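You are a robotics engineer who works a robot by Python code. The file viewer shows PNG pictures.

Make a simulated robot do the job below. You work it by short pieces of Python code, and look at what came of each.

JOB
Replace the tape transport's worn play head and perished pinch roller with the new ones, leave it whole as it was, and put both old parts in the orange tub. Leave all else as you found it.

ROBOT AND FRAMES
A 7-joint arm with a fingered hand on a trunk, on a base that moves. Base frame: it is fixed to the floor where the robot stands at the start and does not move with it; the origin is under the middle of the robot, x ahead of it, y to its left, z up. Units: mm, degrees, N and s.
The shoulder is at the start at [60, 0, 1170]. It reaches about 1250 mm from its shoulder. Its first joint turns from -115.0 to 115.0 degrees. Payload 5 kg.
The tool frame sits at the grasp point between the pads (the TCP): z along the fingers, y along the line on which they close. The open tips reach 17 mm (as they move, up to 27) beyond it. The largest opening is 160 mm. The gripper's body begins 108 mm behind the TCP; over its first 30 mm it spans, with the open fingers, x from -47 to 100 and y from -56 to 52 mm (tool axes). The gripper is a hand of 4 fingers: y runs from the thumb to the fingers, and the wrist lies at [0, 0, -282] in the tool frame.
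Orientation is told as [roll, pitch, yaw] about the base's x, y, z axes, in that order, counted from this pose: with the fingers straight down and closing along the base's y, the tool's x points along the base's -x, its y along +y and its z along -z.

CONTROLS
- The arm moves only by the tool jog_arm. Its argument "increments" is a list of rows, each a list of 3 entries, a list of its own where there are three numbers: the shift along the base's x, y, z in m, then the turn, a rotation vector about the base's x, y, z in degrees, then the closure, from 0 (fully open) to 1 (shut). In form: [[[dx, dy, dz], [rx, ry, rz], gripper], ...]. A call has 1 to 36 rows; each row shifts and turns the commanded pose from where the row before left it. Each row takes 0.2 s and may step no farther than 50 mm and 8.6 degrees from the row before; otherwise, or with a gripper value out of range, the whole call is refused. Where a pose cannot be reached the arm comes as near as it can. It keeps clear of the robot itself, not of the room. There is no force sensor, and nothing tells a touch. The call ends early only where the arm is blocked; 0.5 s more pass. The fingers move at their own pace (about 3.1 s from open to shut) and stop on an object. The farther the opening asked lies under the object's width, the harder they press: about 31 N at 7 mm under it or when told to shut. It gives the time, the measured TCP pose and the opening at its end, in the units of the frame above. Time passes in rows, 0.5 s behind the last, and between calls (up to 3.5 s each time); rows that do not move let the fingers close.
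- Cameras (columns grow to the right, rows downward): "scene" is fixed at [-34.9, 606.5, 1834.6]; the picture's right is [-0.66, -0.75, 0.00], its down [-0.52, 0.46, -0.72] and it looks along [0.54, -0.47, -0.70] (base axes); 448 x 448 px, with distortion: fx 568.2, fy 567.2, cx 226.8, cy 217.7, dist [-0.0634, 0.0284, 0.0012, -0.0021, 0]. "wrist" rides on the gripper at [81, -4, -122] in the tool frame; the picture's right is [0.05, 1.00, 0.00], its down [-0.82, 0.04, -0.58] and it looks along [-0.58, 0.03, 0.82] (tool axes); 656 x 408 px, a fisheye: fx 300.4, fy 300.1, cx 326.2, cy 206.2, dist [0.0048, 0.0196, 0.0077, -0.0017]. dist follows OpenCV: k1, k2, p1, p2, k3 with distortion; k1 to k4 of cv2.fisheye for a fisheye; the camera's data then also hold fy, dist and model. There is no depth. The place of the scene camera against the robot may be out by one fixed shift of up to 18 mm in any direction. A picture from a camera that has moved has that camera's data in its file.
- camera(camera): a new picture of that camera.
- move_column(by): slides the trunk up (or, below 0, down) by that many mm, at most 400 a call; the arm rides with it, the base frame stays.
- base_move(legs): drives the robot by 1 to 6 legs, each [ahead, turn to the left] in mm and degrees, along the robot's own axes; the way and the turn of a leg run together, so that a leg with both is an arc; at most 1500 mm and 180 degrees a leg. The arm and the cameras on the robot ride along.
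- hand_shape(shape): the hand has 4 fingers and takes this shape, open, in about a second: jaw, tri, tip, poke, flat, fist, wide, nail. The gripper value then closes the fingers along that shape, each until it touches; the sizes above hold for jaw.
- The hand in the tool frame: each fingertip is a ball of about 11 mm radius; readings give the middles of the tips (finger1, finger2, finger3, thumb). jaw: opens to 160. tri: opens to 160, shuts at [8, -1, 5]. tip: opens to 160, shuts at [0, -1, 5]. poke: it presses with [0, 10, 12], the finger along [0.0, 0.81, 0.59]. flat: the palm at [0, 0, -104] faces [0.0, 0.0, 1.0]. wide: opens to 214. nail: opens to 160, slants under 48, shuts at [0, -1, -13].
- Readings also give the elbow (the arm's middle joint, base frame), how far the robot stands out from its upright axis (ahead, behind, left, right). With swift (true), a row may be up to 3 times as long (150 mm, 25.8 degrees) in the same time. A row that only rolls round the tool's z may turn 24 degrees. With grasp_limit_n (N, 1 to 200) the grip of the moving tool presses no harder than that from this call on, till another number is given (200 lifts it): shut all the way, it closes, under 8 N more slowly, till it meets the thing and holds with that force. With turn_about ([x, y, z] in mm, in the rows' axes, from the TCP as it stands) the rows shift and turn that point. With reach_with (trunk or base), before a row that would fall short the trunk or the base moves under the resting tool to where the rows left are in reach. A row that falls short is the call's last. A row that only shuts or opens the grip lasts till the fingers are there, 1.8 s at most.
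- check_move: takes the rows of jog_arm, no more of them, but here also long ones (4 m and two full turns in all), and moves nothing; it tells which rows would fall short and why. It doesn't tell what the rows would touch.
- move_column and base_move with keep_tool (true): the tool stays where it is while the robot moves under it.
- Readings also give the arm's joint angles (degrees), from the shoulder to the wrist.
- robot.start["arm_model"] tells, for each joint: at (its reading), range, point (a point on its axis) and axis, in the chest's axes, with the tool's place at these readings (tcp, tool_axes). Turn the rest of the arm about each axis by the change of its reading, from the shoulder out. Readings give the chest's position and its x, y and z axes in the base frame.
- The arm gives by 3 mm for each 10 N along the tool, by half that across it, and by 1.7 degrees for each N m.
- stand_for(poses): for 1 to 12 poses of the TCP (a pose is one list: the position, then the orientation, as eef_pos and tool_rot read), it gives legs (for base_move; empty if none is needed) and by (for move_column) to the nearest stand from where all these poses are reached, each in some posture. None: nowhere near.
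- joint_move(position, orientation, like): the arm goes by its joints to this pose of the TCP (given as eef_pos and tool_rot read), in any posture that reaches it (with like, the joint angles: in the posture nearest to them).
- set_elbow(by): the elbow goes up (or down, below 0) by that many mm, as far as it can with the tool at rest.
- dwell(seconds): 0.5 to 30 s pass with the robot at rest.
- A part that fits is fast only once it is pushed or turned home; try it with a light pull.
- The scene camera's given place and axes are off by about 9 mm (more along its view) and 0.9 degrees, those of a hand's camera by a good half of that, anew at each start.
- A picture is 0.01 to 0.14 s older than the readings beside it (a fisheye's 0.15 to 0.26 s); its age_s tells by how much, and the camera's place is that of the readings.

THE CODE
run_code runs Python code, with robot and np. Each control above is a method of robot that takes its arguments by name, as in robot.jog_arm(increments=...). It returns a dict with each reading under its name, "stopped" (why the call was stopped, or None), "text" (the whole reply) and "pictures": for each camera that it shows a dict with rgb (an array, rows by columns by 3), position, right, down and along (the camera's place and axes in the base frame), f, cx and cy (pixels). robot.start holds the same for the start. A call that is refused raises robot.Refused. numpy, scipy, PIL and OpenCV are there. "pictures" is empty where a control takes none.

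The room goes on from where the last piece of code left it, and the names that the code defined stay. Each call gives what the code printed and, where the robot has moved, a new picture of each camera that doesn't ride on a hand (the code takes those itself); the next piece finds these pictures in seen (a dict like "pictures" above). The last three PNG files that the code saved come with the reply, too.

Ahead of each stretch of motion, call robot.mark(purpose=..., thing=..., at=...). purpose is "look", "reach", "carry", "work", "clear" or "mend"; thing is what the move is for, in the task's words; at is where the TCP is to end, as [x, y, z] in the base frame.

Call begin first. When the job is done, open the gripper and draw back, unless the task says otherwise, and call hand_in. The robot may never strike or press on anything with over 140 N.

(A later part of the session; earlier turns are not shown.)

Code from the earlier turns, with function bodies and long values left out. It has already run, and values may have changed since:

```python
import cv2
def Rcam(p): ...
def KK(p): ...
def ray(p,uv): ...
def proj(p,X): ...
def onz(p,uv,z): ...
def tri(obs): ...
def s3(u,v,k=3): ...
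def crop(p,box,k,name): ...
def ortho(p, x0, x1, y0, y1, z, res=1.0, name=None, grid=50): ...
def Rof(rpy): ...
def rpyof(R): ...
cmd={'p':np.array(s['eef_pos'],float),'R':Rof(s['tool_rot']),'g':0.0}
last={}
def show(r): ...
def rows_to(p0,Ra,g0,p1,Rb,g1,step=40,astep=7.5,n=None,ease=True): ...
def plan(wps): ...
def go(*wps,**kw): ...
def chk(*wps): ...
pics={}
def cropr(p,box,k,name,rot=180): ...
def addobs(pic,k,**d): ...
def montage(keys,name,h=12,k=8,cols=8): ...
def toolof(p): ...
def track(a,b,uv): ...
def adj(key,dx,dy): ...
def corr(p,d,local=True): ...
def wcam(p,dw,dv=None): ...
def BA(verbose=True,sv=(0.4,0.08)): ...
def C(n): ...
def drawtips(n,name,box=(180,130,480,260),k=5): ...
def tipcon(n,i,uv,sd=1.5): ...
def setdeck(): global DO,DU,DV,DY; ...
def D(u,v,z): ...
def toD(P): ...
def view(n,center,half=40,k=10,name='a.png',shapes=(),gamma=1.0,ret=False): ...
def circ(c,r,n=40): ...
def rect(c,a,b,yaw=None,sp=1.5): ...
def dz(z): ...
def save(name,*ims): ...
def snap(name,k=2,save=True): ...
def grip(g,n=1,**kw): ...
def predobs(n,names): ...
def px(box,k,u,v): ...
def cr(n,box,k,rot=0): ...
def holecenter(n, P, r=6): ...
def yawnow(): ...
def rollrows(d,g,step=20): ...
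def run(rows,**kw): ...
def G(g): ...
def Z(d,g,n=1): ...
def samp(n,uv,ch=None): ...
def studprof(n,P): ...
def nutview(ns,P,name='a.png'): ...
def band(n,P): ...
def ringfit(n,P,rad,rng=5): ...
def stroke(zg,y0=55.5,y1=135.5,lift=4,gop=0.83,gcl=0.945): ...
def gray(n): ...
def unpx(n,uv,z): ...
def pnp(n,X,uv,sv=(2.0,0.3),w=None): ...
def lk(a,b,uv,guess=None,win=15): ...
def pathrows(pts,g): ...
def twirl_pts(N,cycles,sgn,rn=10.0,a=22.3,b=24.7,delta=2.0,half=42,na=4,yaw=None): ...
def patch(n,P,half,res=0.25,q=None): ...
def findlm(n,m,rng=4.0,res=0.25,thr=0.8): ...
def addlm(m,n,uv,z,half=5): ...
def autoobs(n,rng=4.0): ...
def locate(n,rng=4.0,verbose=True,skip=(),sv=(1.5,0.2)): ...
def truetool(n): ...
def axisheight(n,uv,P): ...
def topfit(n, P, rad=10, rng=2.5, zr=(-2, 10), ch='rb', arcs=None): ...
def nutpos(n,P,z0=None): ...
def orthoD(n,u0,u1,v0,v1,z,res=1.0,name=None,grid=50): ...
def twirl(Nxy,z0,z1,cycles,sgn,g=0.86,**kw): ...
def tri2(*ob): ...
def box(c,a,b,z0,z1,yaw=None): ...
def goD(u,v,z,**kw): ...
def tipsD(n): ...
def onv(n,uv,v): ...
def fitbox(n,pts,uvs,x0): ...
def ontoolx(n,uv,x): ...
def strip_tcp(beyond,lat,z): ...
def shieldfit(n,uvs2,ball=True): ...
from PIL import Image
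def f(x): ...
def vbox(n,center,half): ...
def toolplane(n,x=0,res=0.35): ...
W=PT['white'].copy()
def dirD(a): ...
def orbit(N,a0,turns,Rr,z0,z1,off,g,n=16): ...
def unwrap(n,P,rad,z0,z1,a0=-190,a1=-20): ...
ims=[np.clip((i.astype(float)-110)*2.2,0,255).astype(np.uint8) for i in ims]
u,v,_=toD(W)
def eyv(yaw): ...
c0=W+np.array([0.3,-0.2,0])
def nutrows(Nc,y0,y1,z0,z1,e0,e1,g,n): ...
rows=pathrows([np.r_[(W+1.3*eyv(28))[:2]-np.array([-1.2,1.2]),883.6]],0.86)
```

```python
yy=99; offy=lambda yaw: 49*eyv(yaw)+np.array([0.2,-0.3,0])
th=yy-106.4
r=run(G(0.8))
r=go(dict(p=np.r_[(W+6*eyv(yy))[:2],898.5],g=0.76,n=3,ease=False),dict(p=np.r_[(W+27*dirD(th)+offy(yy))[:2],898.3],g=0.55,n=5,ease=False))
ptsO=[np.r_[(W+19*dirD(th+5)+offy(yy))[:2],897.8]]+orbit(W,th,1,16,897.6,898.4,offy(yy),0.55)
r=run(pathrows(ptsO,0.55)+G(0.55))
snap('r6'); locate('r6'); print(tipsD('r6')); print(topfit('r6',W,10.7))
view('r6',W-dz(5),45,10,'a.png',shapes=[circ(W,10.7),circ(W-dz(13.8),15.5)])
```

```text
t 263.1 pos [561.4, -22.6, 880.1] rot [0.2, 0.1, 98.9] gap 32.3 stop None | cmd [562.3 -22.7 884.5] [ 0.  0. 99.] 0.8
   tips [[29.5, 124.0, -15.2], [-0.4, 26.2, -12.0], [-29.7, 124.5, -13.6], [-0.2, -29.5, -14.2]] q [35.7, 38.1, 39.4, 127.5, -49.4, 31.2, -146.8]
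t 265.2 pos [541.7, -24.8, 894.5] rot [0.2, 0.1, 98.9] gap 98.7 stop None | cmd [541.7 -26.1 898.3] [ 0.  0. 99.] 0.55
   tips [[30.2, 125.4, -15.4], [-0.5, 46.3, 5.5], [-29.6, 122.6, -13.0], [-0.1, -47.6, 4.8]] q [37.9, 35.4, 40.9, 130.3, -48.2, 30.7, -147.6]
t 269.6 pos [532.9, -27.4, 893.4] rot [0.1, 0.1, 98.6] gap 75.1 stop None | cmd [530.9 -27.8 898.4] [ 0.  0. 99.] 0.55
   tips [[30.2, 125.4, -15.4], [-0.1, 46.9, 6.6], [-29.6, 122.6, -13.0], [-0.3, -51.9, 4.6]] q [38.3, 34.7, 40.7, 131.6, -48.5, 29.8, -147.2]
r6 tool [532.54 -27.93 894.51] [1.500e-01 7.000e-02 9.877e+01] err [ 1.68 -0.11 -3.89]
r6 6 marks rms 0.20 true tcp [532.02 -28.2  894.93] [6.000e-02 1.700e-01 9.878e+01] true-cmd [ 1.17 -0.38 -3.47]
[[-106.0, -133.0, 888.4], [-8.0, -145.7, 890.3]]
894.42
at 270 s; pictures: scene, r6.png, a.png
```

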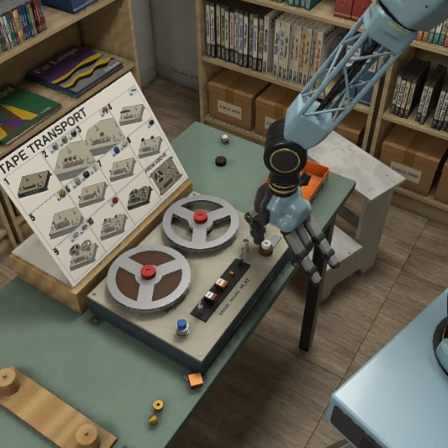

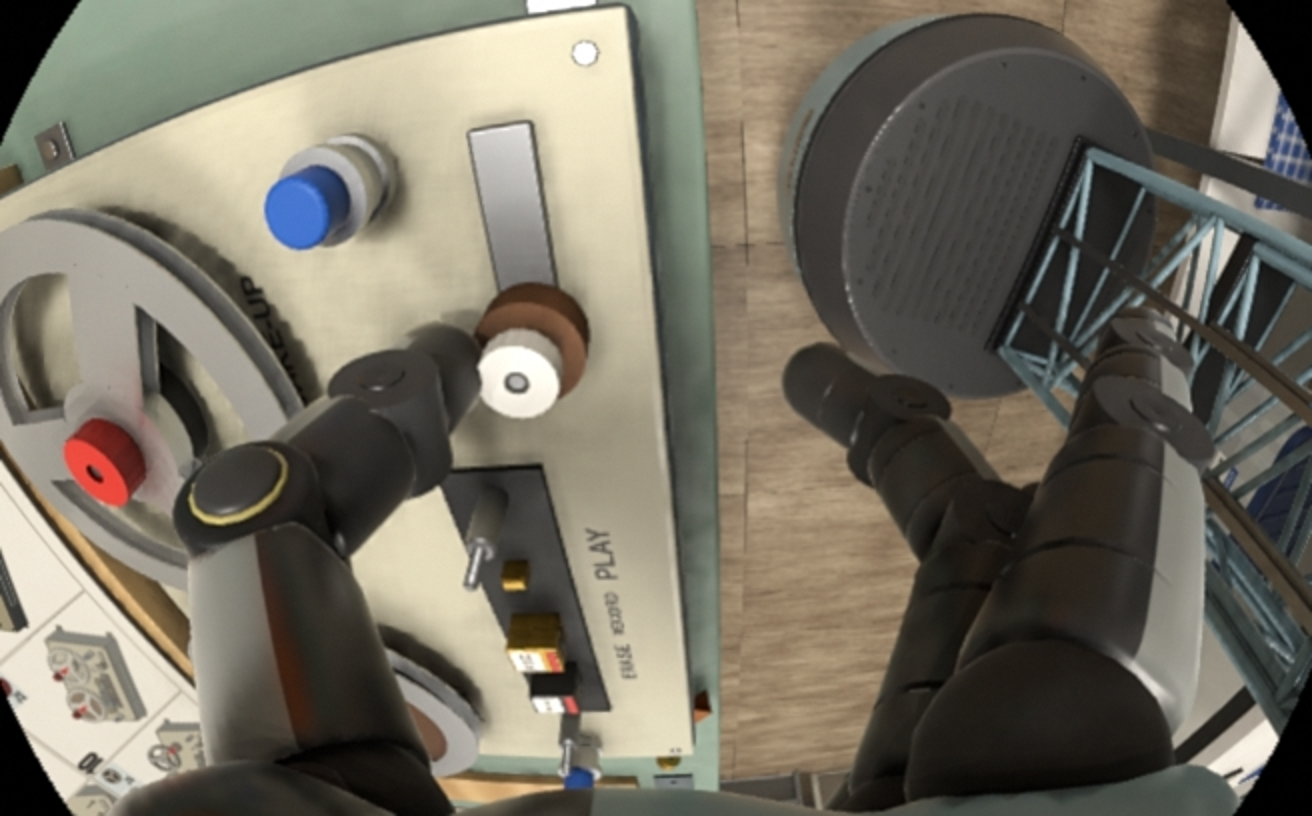

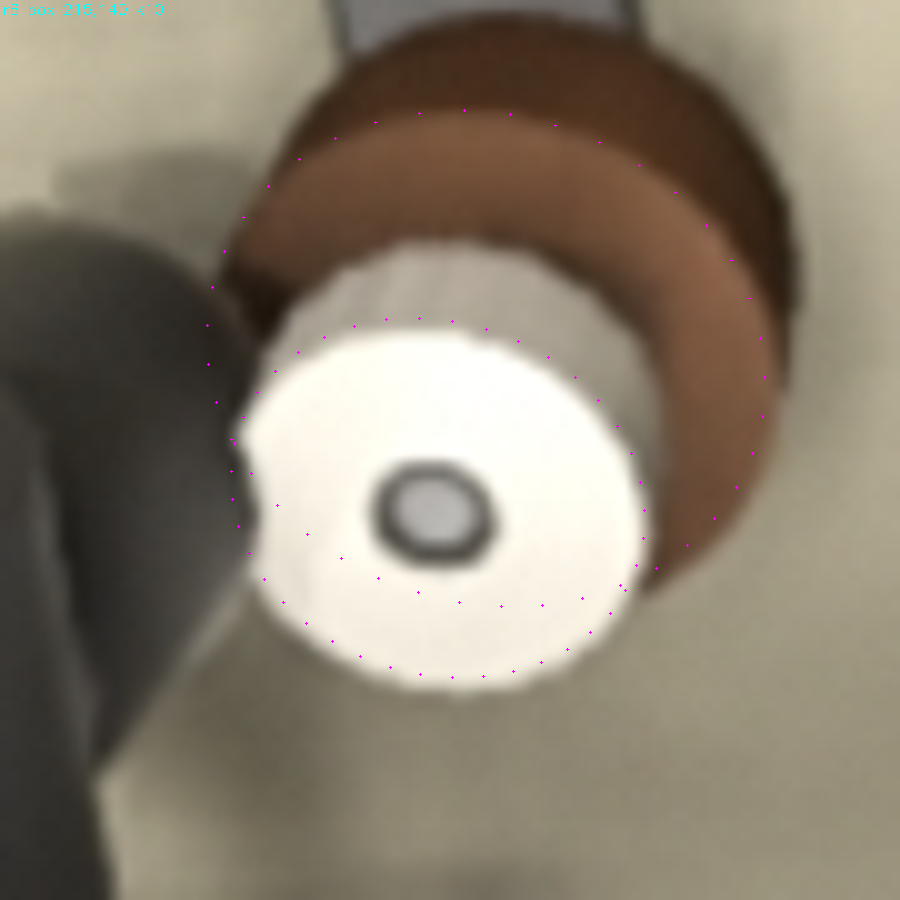

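```python
ptsO=orbit(W,th,2,13.5,898.4,899.2,offy(yy),0.55,n=14)
r=run(pathrows(ptsO,0.55)+G(0.55))
snap('r7'); locate('r7'); print(tipsD('r7')); print(topfit('r7',W,10.7))
view('r7',W-dz(5),45,10,'a.png',shapes=[circ(W,10.7),circ(W-dz(13.8),15.5)])
```

```text
STOPPED t: 272.4
eef_pos: [512.1, -22.9, 893.8]
tool_rot: [-0.6, -1.3, 107.5]
finger_gap: 71.6
shape: nail
fingertips: [[30.2, 125.4, -15.4], [0.2, 48.3, 7.4], [-29.6, 122.6, -13.0], [-0.1, -29.6, 0.3]]
joint angles: [41.3, 34.5, 43.4, 134.4, -50.3, 28.4, -154.3]
elbow: [312.6, -180.1, 1564.6]
joints allow a turn about the tool's z of: [360.0, -40.0]
trunk travel left (down, up): [-525.0, 465.0]
robot x, y, heading: [3.3, 2.4, 0.0]
stands out: [599.0, 310.0, 350.0, 350.0]
chest position: [-0.6, 0.4, 1171.5]
chest axes: [[1.0, -0.0023, 0.0005], [0.0023, 1.0, -0.0003], [-0.0005, 0.0003, 1.0]]
stopped in row 12: the arm was blocked; the commanded pose is now the measured one
t 272.4 pos [512.1, -22.9, 893.8] rot [-0.6, -1.3, 107.5] gap 71.6 stop stopped in row 12: the arm was blocked; the commanded pose is now the measured one | cmd [528.4 -28.2 899.2] [ 0.  0. 99.] 0.55
   tips [[30.2, 125.4, -15.4], [0.2, 48.3, 7.4], [-29.6, 122.6, -13.0], [-0.1, -29.6, 0.3]] q [41.3, 34.5, 43.4, 134.4, -50.3, 28.4, -154.3]
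r7 tool [513.04 -22.29 894.67] [ -0.69  -1.4  107.39] err [-15.35   5.91  -4.53]
r7 too few marks []
[[-124.3, -129.1, 886.7], [-46.5, -127.5, 894.7]]
903.07
at 272 s; pictures: scene, r7.png, a.png
```

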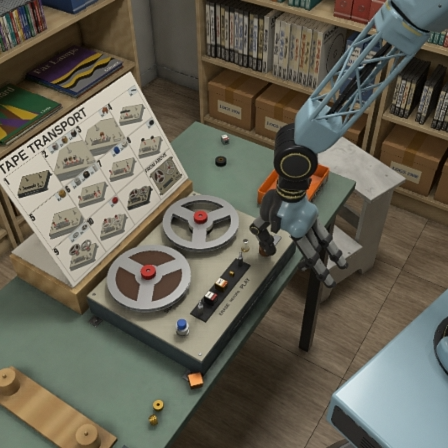

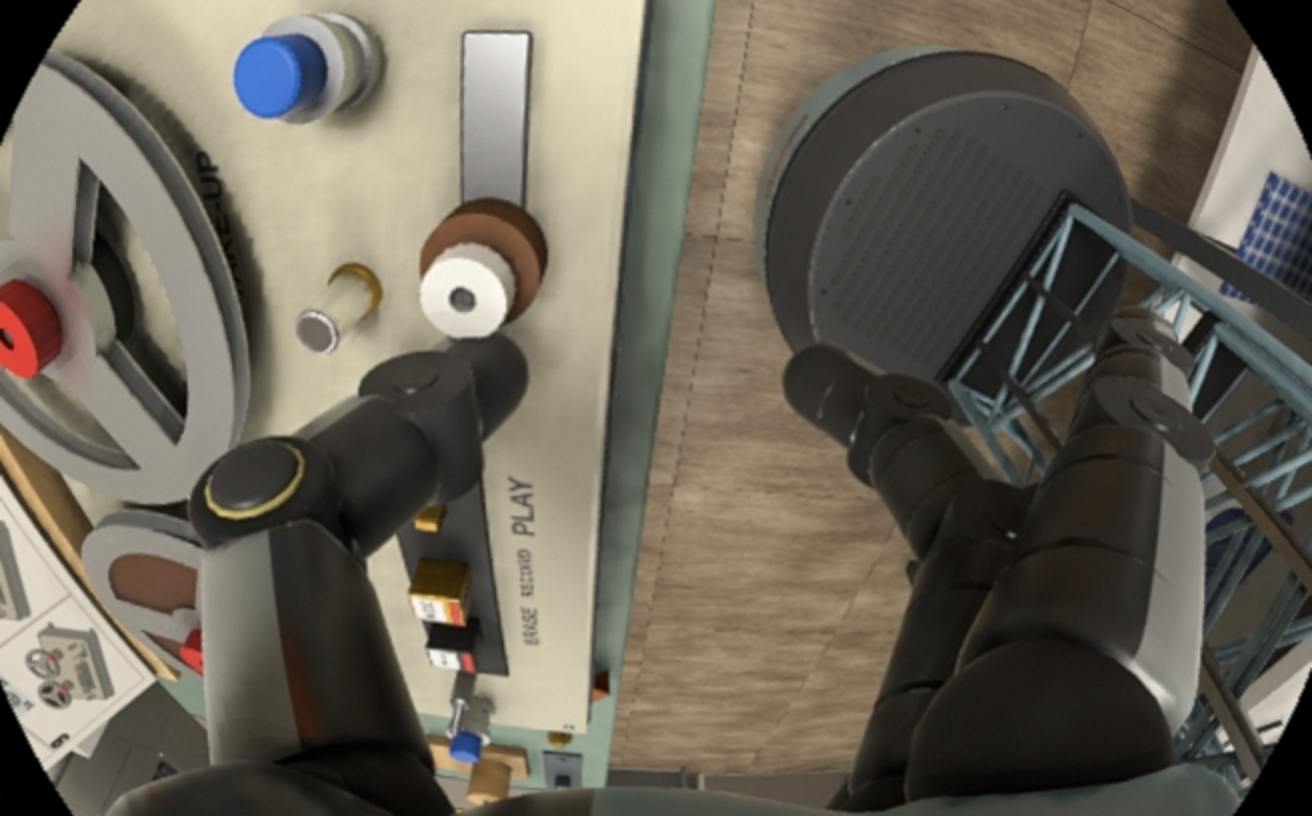

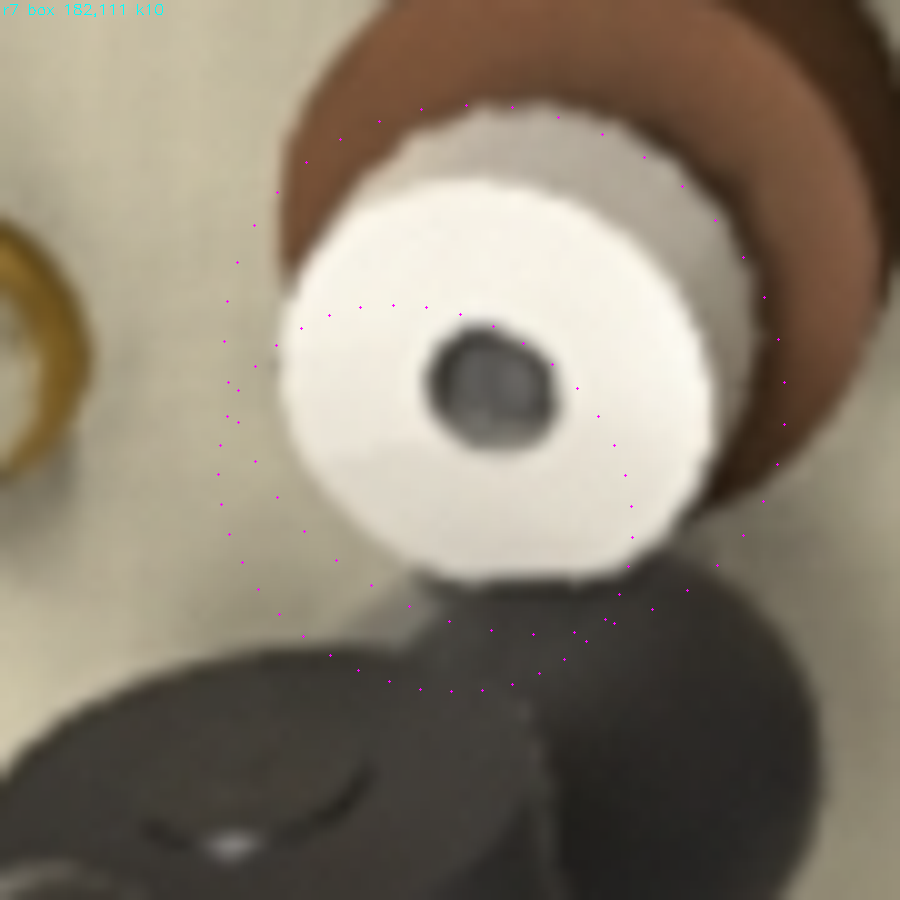

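```python
rr=robot.check_move(increments=[[[0,0,0],[0,0,0],0.55]]); print(rr['text'])
r=robot.camera(camera='wrist'); print(r['text'])
snap('r8'); locate('r8',rng=6)
print(topfit('r8',W,10.7))
view('r8',W-dz(5),45,10,'a.png',shapes=[circ(W,10.7),circ(W-dz(13.8),15.5)])
```

```text
every row is in reach
fingertips at the last pose, as now bent (base frame): [[402.0, -84.0, 907.0], [467.0, -34.0, 887.0], [387.0, -26.0, 907.0], [542.0, -12.0, 894.0]]
taken
r8 tool [513.04 -22.29 894.67] [ -0.69  -1.4  107.39] err [-15.35   5.91  -4.53]
r8 too few marks ['rl3']
899.22
at 272 s; pictures: scene, r8.png, a.png
```

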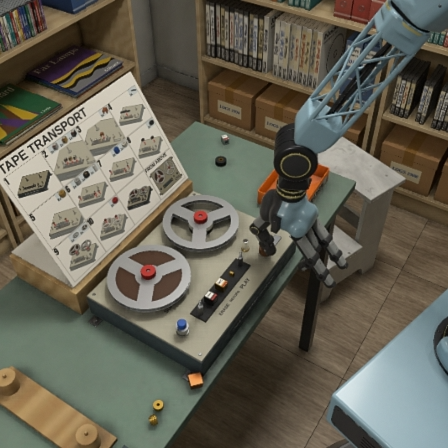

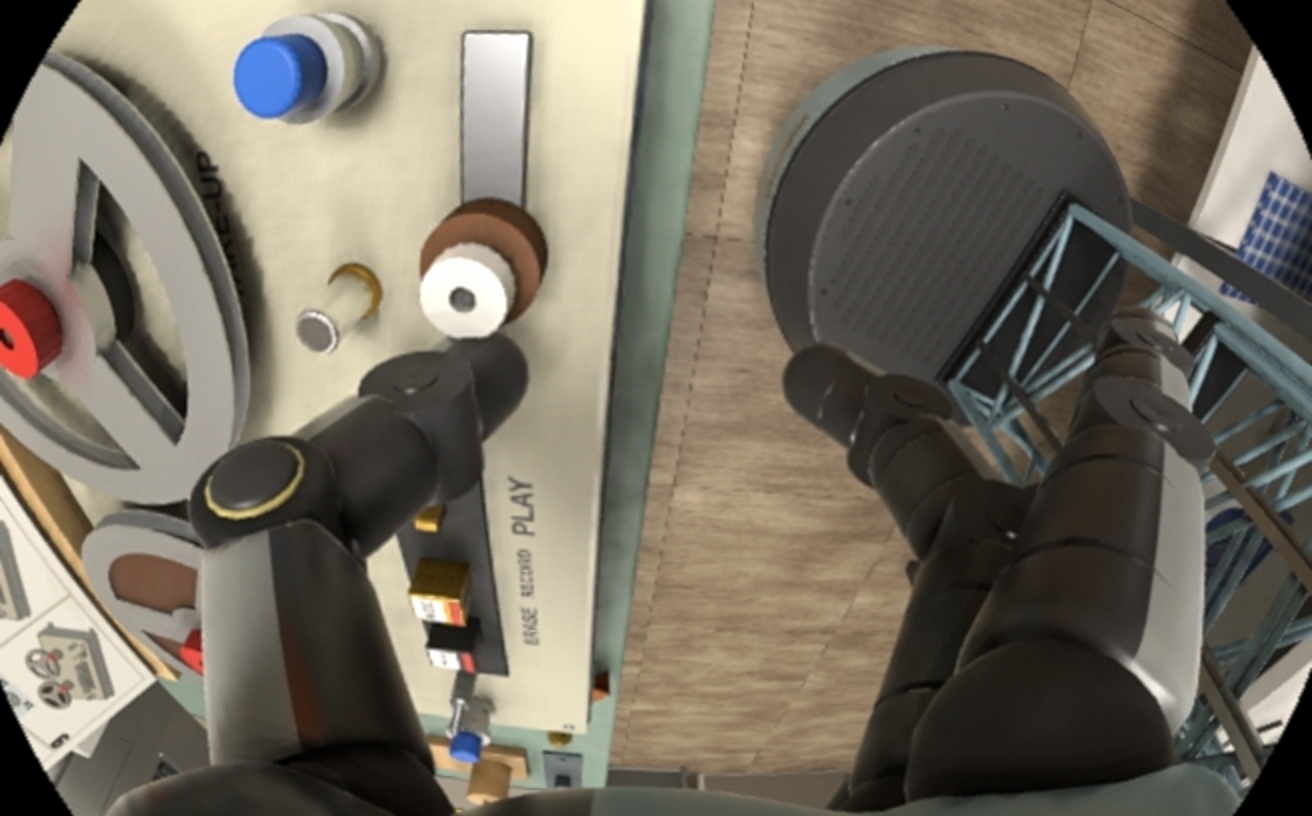

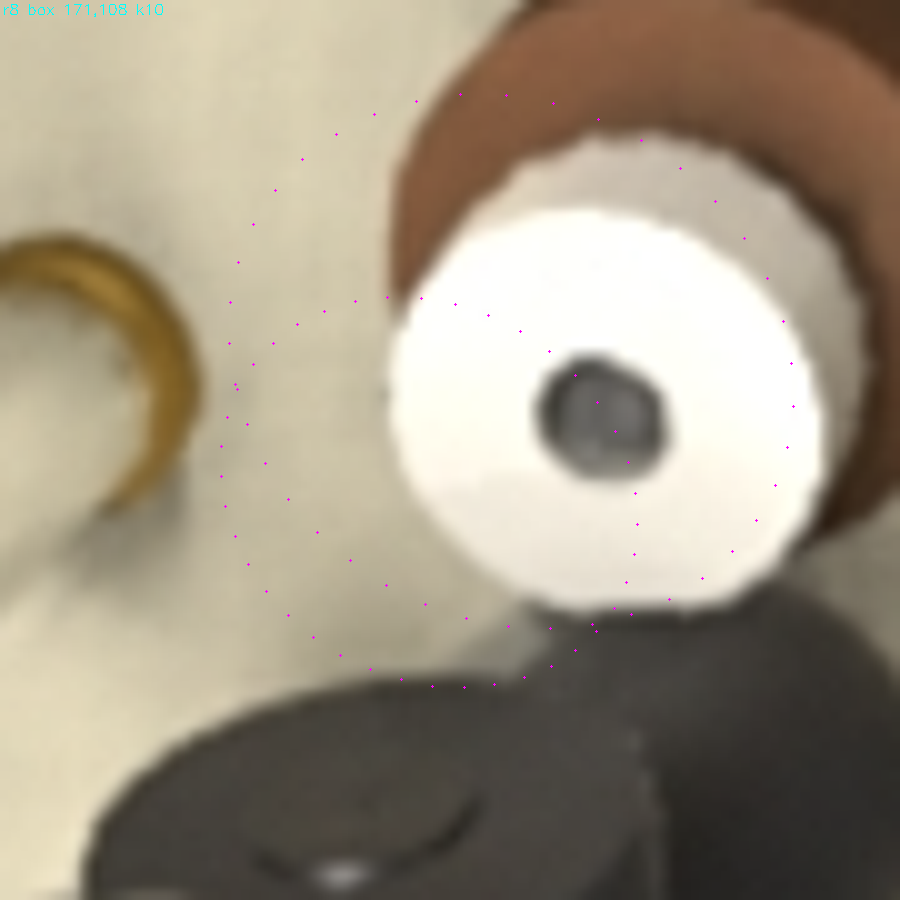

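```python
cmd['p']=np.array([513.,-21.5,894.3]); cmd['R']=Rof([-0.6,-1.3,107.3]); cmd['g']=0.55
robot.mark(purpose='mend',thing='white nut of the pinch roller',at=(cmd['p']+22*dirD(165)+dz(5)).tolist())
r=go(dict(p=cmd['p']+22*dirD(165)+dz(5),rot=[0,0,106.4],n=4)); run(G(0.55)*2)
snap('r9'); locate('r9',rng=5); print(tipsD('r9'))
print(topfit('r9',W,10.7))
view('r9',W-dz(5),45,10,'a.png',shapes=[circ(W,10.7),circ(W-dz(13.8),15.5)])
```

```text
t 273.9 pos [491.4, -19.6, 898.2] rot [-0.2, -0.2, 105.4] gap 75.3 stop None | cmd [491.  -22.  899.3] [  0.    0.  106.4] 0.55
   tips [[30.2, 125.4, -15.4], [-0.2, 46.9, 7.1], [-29.6, 122.6, -13.0], [-0.4, -52.1, 3.9]] q [40.2, 31.9, 42.3, 137.3, -50.7, 27.0, -150.5]
t 274.4 pos [491.2, -19.4, 898.2] rot [-0.1, -0.2, 105.4] gap 72.9 stop None | cmd [491.  -22.  899.3] [  0.    0.  106.4] 0.55
   tips [[30.2, 125.4, -15.4], [-0.2, 46.9, 7.1], [-29.6, 122.6, -13.0], [0.4, -48.9, 4.1]] q [40.2, 31.9, 42.3, 137.3, -50.7, 27.0, -150.5]
r9 tool [491.21 -21.57 899.84] [ -0.18  -0.32 105.44] err [0.2  0.43 0.54]
r9 11 marks rms 0.29 true tcp [491.07 -20.85 898.7 ] [ -0.19  -0.23 105.47] true-cmd [ 0.07  1.16 -0.6 ]
[[-143.6, -119.7, 891.4], [-47.9, -121.7, 894.8]]
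894.72
at 274 s; pictures: scene, r9.png, a.png
```

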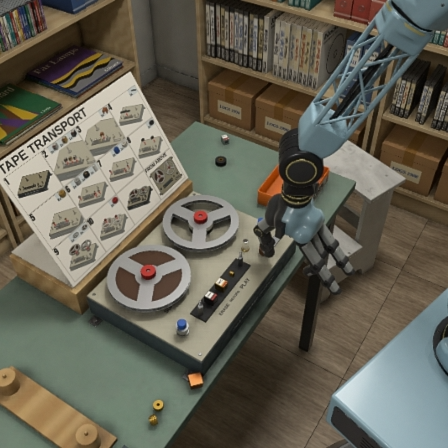

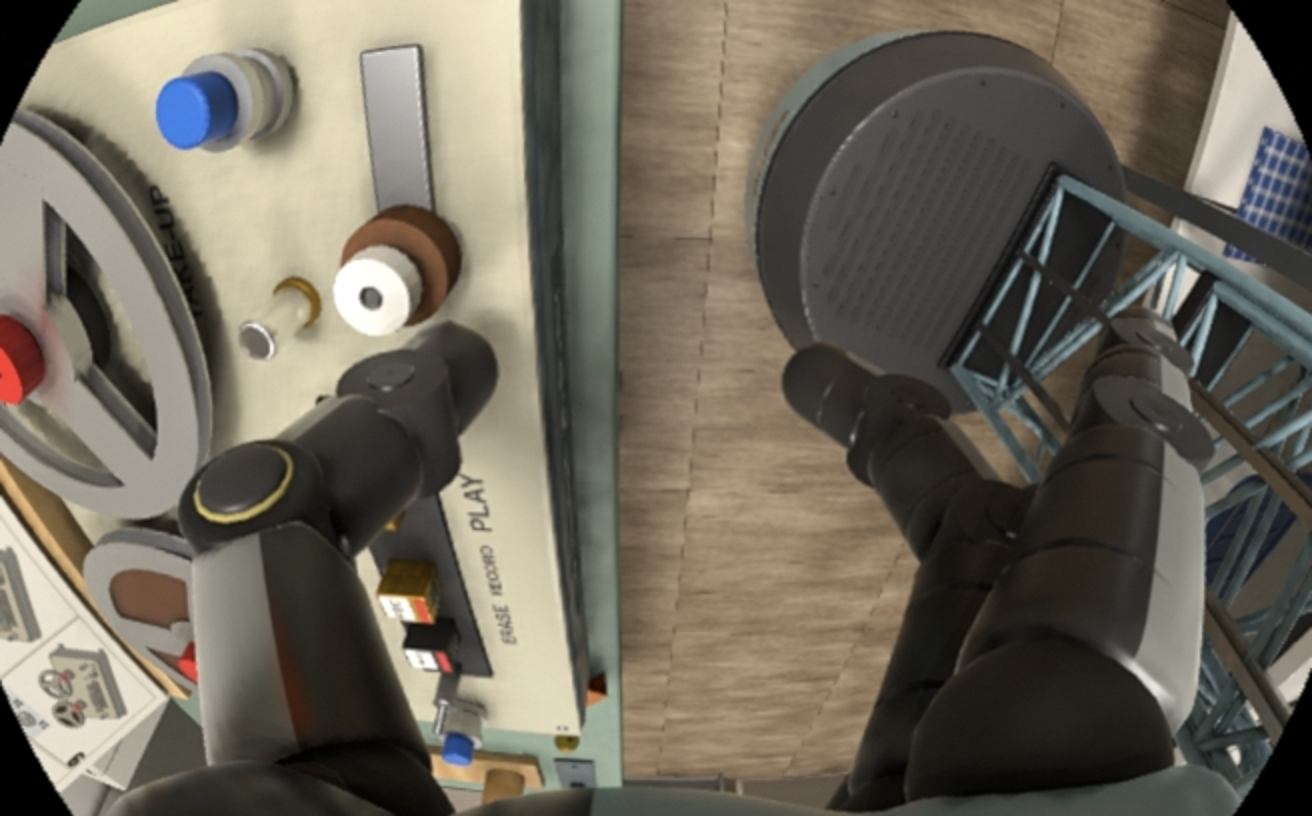

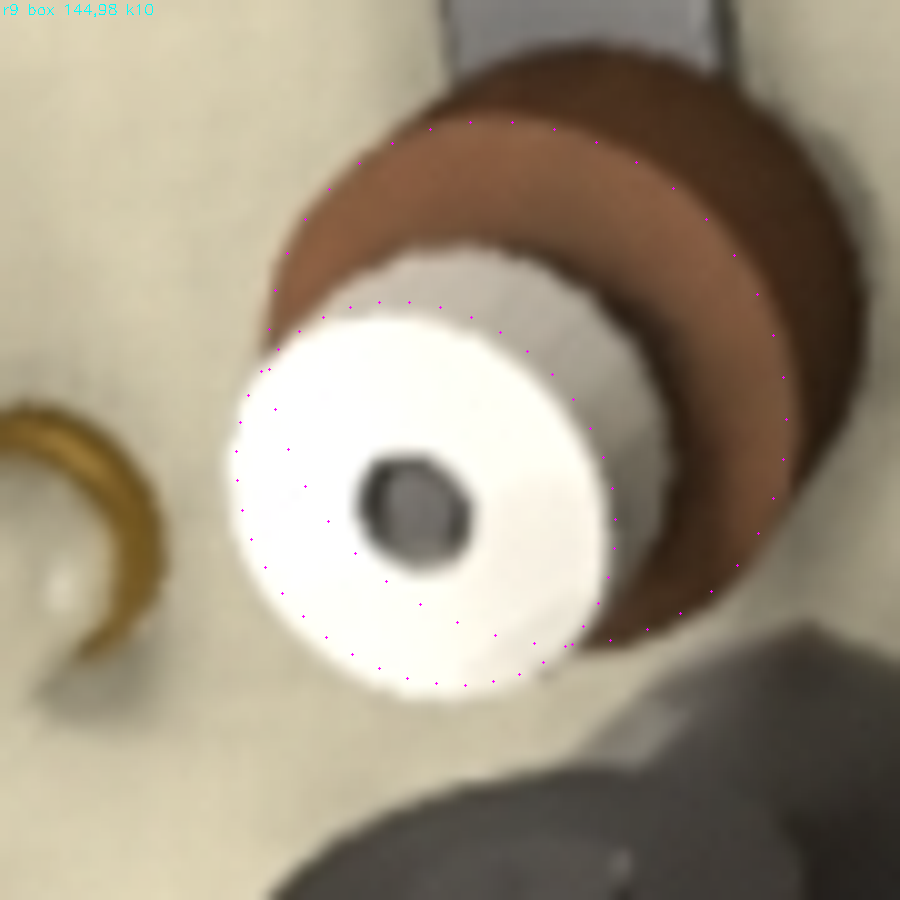

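```python
import re,json
def sync():
    t=robot.check_move(increments=[[[0,0,0],[0,0,0],float(cmd['g'])]])['text']
    Fb=np.array(json.loads(re.search(r'\(base frame\): (\[\[.*\]\])',t).group(1))); Ft=np.array(last['fingertips'])
    R=Rof(last['tool_rot']); p=(Fb-(R@Ft.T).T).mean(0); print('sync',np.round(p,1),'was',np.round(cmd['p'],1),np.round(Fb-(R@Ft.T).T-p,1).tolist()); return p,R
p,R=sync()
cmd['p']=p; cmd['R']=R
ECC=[(-120,25),(-90,20.5),(-60,17.5),(-30,16),(0,16),(30,16),(60,17),(90,20),(120,25),(160,27),(200,27)]
def ecc(N,yaw,cycles,sgn,z0,z1,err=(0.2,0.3),rn=10.7,start=0,end=None,b=49):
    th=yaw-106.4; seq=(ECC*cycles)[start:end]; zs=np.linspace(z0,z1,len(seq))
    return [np.r_[(N+(R_+rn-10.7)*dirD(th+sgn*a)+b*eyv(yaw))[:2]-np.array(err),z] for (a,R_),z in zip(seq,zs)]
```

```text
sync [491.5 -20.5 899.1] was [491.  -22.  899.3] [[0.4, -0.1, -0.1], [-0.2, -0.3, 0.1], [-0.4, 0.5, 0.1], [0.3, -0.2, -0.0]]
at 274 s; pictures: scene
```

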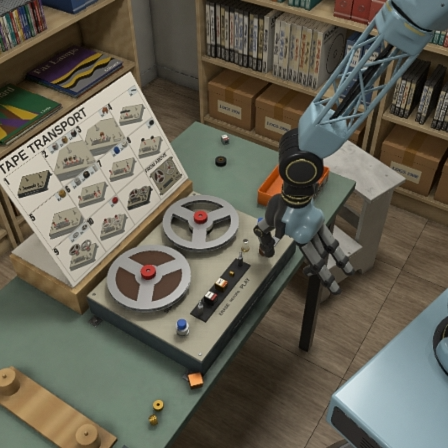

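```python
yy=105.4
robot.mark(purpose='work',thing='white nut of the pinch roller',at=(np.r_[(W+27*dirD(yy-106.4+120)+49*eyv(yy))[:2],897.5]).tolist())
P_=ecc(W,yy,4,1,896.5,897.5,err=(-0.3,-0.3),start=9,end=42)
r=run(pathrows(P_,0.55)+G(0.55)*2)
snap('r10'); locate('r10',rng=5); print(tipsD('r10'))
print(topfit('r10',W,10.7))
view('r10',W-dz(5),45,10,'a.png',shapes=[circ(W,10.7),circ(W-dz(13.8),15.5)])
```

```text
t 281.5 pos [498.8, -18.2, 895.9] rot [-0.2, -0.2, 104.9] gap 72.1 stop None | cmd [498.5 -17.5 897.5] [-1.000e-01 -2.000e-01  1.054e+02] 0.55
   tips [[30.2, 125.4, -15.4], [-0.2, 46.9, 7.1], [-29.6, 122.6, -13.0], [0.1, -46.4, 3.9]] q [39.5, 32.5, 42.1, 136.4, -50.7, 27.4, -149.8]
r10 tool [498.29 -18.15 897.79] [ -0.27  -0.22 105.05] err [-0.24 -0.68  0.29]
r10 8 marks rms 0.14 true tcp [498.53 -17.52 896.95] [ -0.29  -0.12 105.13] true-cmd [-0.   -0.05 -0.55]
[[-135.5, -118.3, 889.6], [-42.3, -120.6, 893.3]]
896.12
at 282 s; pictures: scene, r10.png, a.png
```

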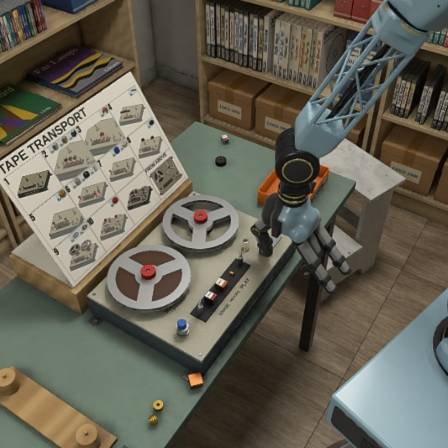

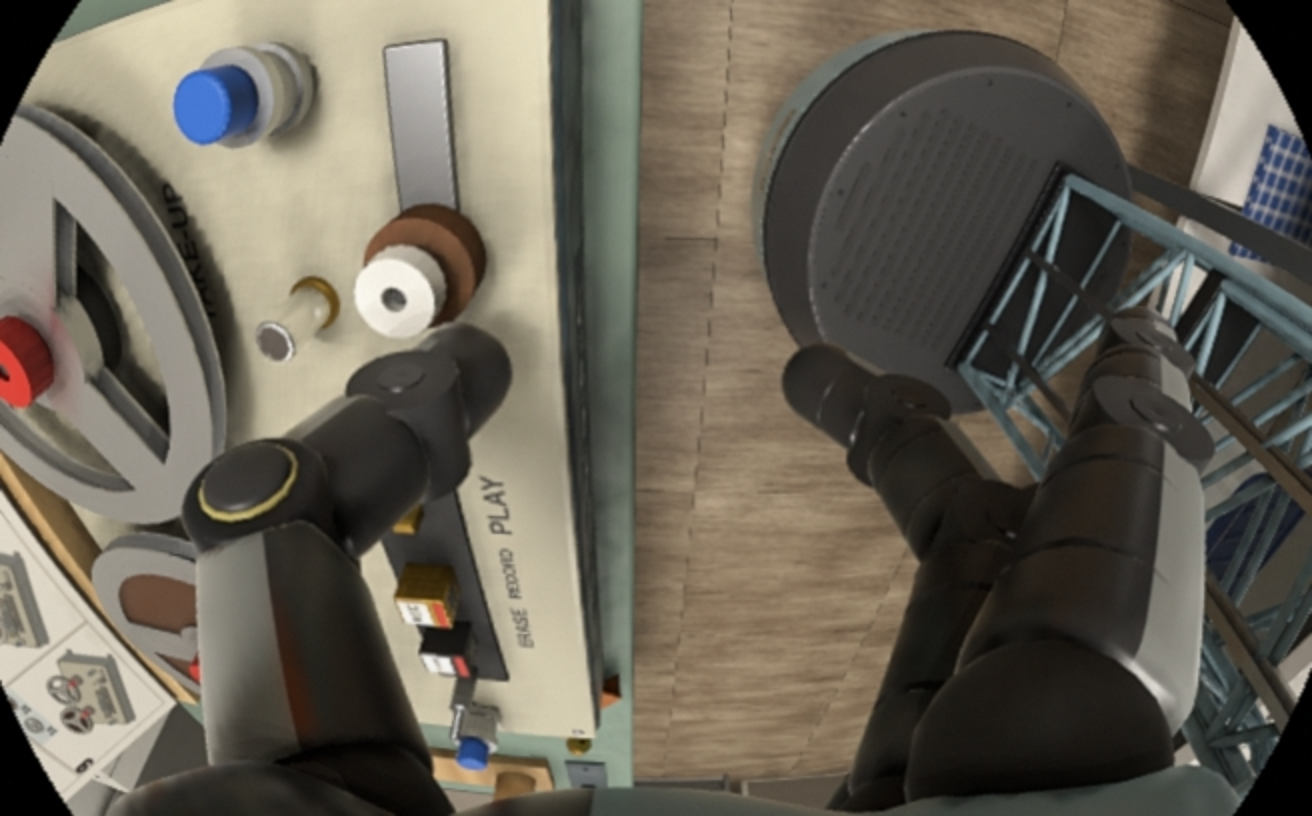

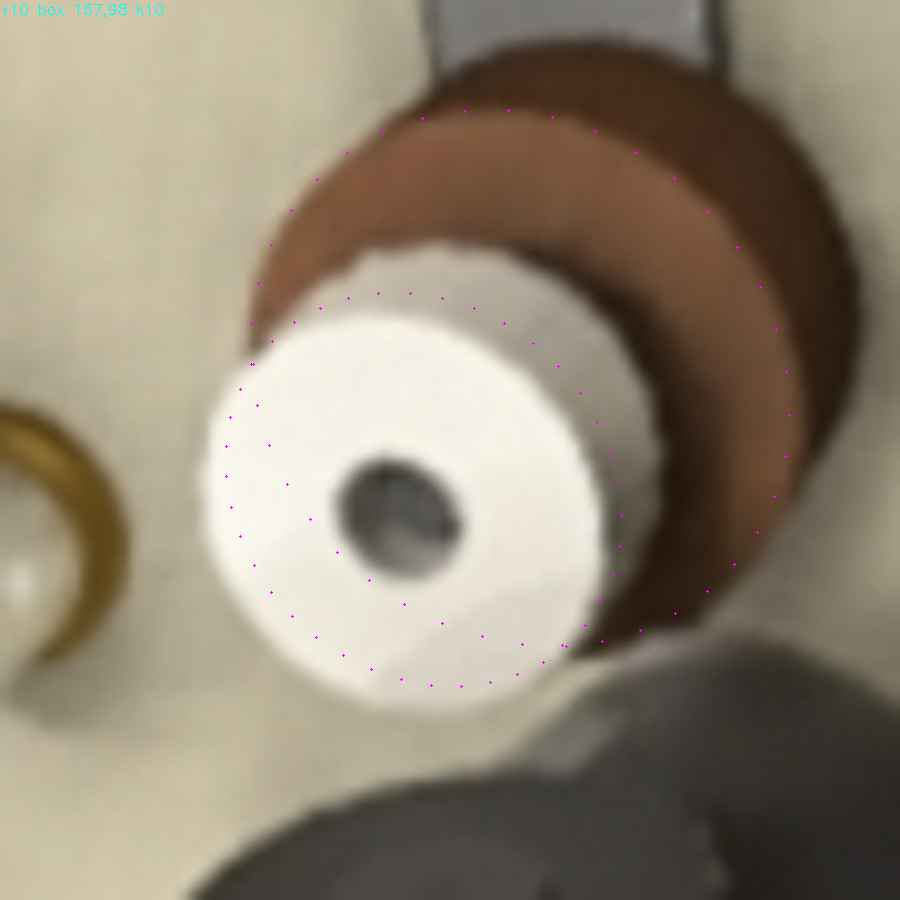

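```python
P_=ecc(W,yy,3,1,897.6,898.3,err=(-0.2,-0.2),start=9,end=31)
r=run(pathrows(P_,0.55)+G(0.55)*2)
snap('r11',save=False); locate('r11',rng=5); print(tipsD('r11'))
print(topfit('r11',W,10.7))
view('r11',W-dz(5),45,10,'a.png',shapes=[circ(W,10.7),circ(W-dz(13.8),15.5)])
```

```text
t 286.5 pos [499.2, -17.9, 896.1] rot [-0.1, -0.2, 104.9] gap 72.4 stop None | cmd [498.4 -17.6 898.3] [-1.000e-01 -2.000e-01  1.054e+02] 0.55
   tips [[30.2, 125.4, -15.4], [-0.2, 46.9, 7.1], [-29.6, 122.6, -13.0], [0.3, -46.7, 3.9]] q [39.6, 32.6, 42.2, 136.2, -50.6, 27.6, -149.9]
r11 tool [498.57 -18.13 897.75] [-8.0000e-02 -1.8000e-01  1.0508e+02] err [ 0.14 -0.57 -0.55]
r11 8 marks rms 0.31 true tcp [498.71 -18.31 897.64] [ -0.34  -0.16 105.12] true-cmd [ 0.27 -0.74 -0.66]
[[-135.6, -119.1, 890.3], [-42.0, -121.6, 894.0]]
896.02
at 287 s; pictures: scene, a.png
```

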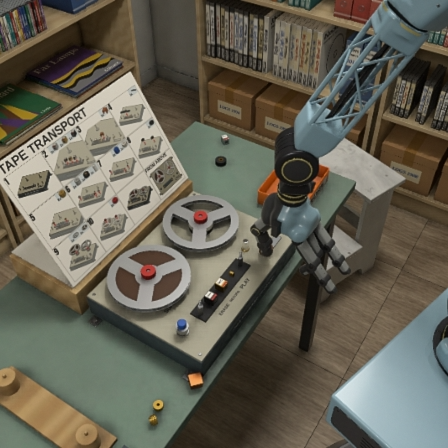

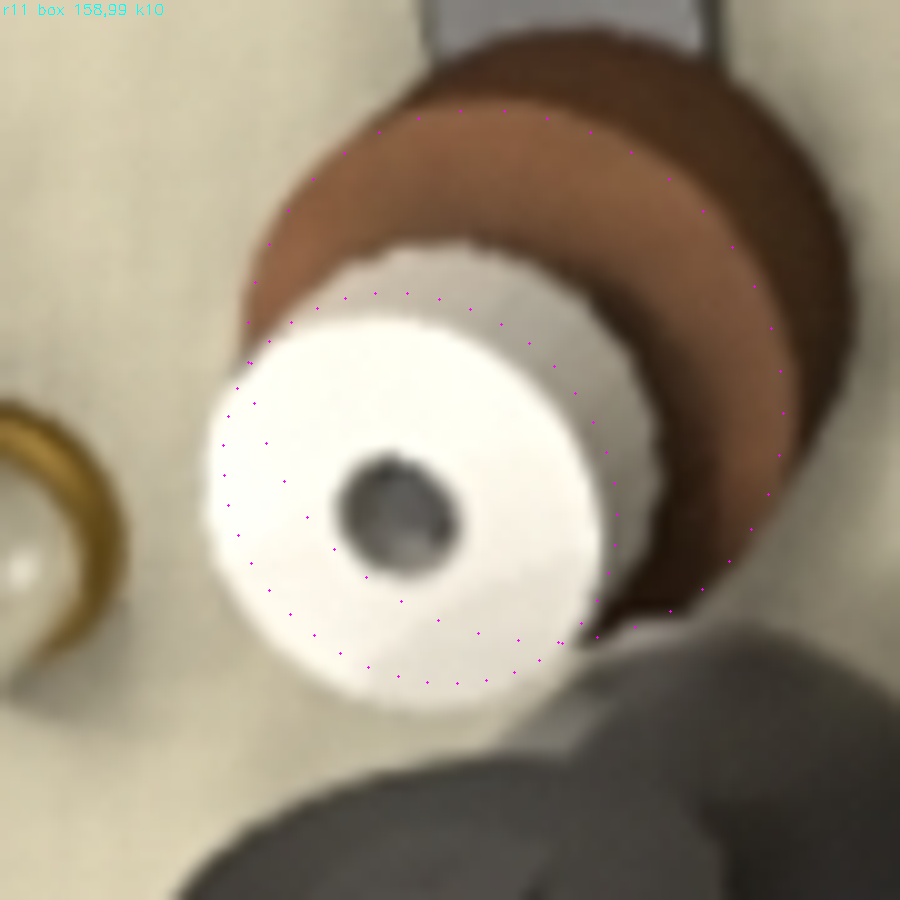

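```python
robot.mark(purpose='reach',thing='white nut of the pinch roller',at=[W[0],W[1],881.7])
pc=np.r_[(W+1.0*eyv(84))[:2],0]
r=go(dict(p=cmd['p']+dz(18)+3*dirD(150),g=0.79,gnow=True,n=3,ease=False),dict(p=pc+dz(905),rot=[0,0,84],n=5),dict(p=pc+dz(882),g=0.8,n=4))
run(G(0.8))
snap('r12'); locate('r12',rng=5); print(tipsD('r12'),toD(W)); print(topfit('r12',W,10.7))
view('r12',W-dz(5),55,8,'a.png',shapes=[circ(W+dz(2.8),10.7),circ(W-dz(13.8),15.5)])
```

```text
t 289.7 pos [562.0, -24.1, 879.9] rot [0.5, -0.1, 84.0] gap 33.0 stop None | cmd [562.3 -22.2 882. ] [ 0.  0. 84.] 0.8
   tips [[30.2, 125.4, -15.4], [0.3, 26.7, -11.7], [-29.9, 125.4, -14.7], [-0.5, -29.2, -13.5]] q [33.5, 37.1, 36.3, 127.2, -45.6, 30.0, -135.3]
t 290.0 pos [562.0, -24.1, 880.0] rot [0.5, -0.1, 84.0] gap 33.0 stop None | cmd [562.3 -22.2 882. ] [ 0.  0. 84.] 0.8
   tips [[30.2, 125.4, -15.4], [0.3, 26.7, -11.7], [-29.9, 125.4, -14.7], [-0.5, -29.2, -13.5]] q [33.5, 37.0, 36.3, 127.2, -45.6, 30.0, -135.3]
r12 tool [562.3  -23.79 880.4 ] [ 4.600e-01 -4.000e-02  8.394e+01] err [ 0.05 -1.56 -1.6 ]
r12 10 marks rms 0.20 true tcp [562.37 -23.43 880.49] [ 0.39  0.1  83.94] true-cmd [ 0.12 -1.2  -1.51]
[[-53.8, -133.3, 892.4], [-1.8, -153.8, 893.8]] [ -27.91241808 -142.31489822  893.3210336 ]
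896.32
at 290 s; pictures: scene, r12.png, a.png
```

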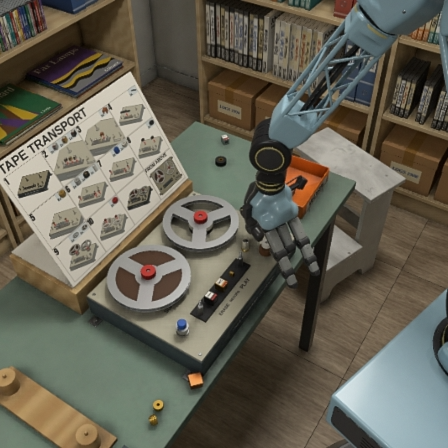

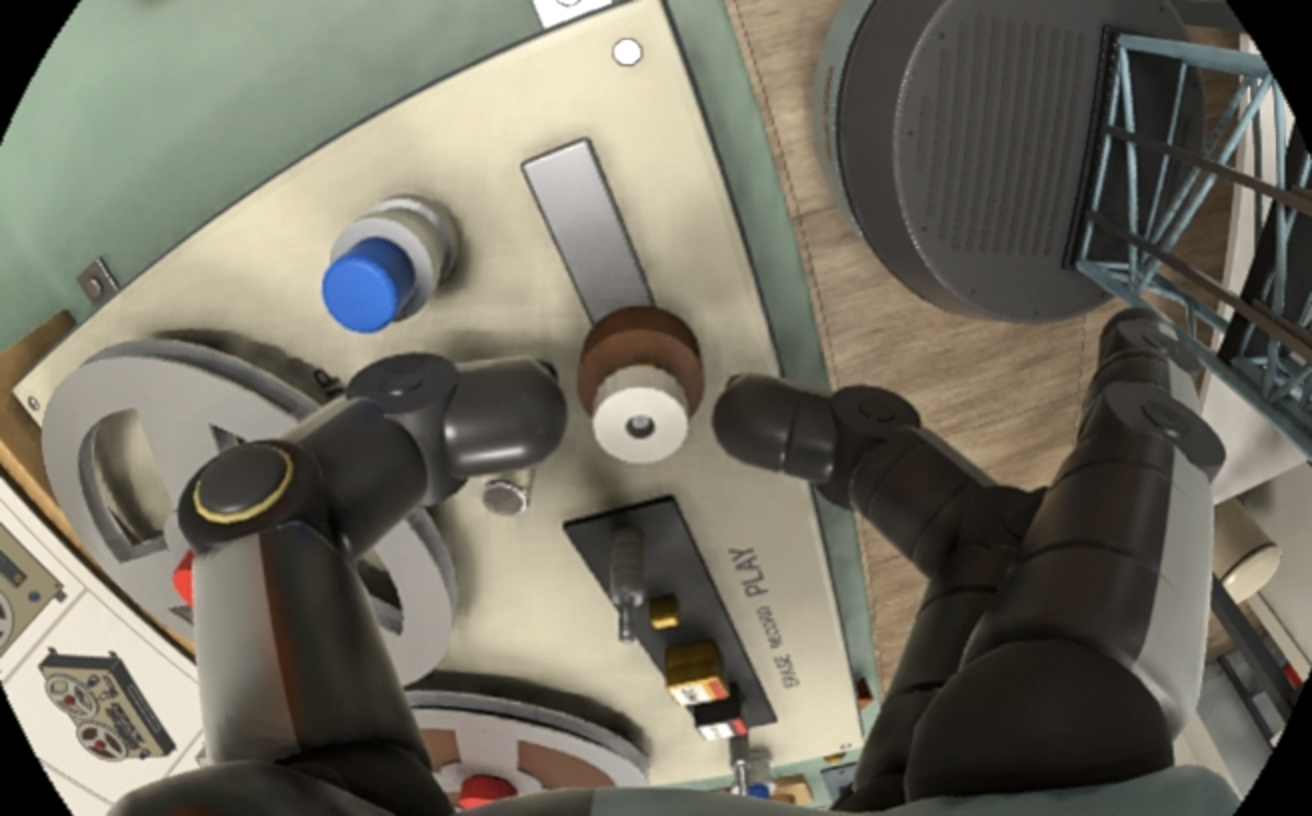

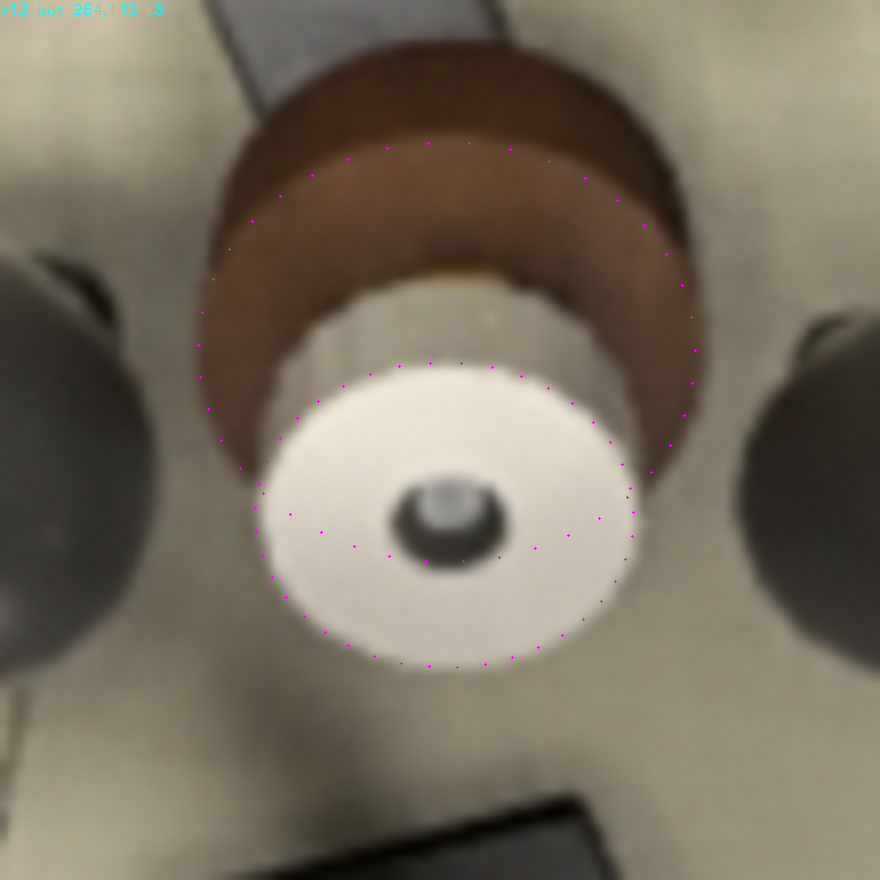

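```python
robot.mark(purpose='work',thing='white nut of the pinch roller',at=[W[0],W[1],890])
e=[0.1,-1.1]
rows=pathrows([np.r_[(W+1.2*eyv(84))[:2]-np.array(e),882]],0.86)
r=run(rows+G(0.96),grasp_limit_n=20)
r=run(nutrows(W,84,124,882,887,e,[0.1,-0.6],0.96,5)+Z(3,0.96,2)+G(0.96))
snap('r13'); locate('r13',rng=5); print(tipsD('r13'),toD(W)); print(topfit('r13',W,10.7,zr=(0,14)))
view('r13',W-dz(5),55,8,'a.png',shapes=[circ(W+dz(2.8),10.7),circ(W-dz(13.8),15.5)])
```

```text
t 291.3 pos [562.7, -21.6, 880.8] rot [0.5, 0.0, 84.0] gap 16.6 stop None | cmd [562.  -21.1 882. ] [ 0.  0. 84.] 0.96
   tips [[30.5, 110.9, -4.2], [-0.3, 17.4, -12.3], [-30.3, 112.5, -4.0], [0.5, -20.6, -14.6]] q [33.4, 37.0, 36.3, 127.2, -45.7, 29.9, -135.1]
t 293.1 pos [561.9, -23.3, 887.2] rot [0.1, -0.1, 123.9] gap 15.9 stop None | cmd [562.1 -22.5 890. ] [  0.   0. 124.] 0.96
   tips [[29.9, 96.5, 4.2], [0.4, 16.9, -14.0], [-30.4, 96.4, 2.5], [0.5, -20.6, -14.6]] q [42.8, 41.1, 48.2, 127.4, -55.9, 36.5, -166.4]
r13 tool [563.01 -23.95 888.69] [2.0000e-01 9.0000e-02 1.2388e+02] err [ 0.94 -1.49 -1.31]
r13 11 marks rms 0.22 true tcp [562.24 -23.48 887.24] [1.6000e-01 1.2000e-01 1.2406e+02] true-cmd [ 0.17 -1.02 -2.76]
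[[-45.1, -148.6, 901.3], [-9.4, -137.3, 901.8]] [ -27.91241808 -142.31489822  893.3210336 ]
903.82
at 293 s; pictures: scene, r13.png, a.png
```

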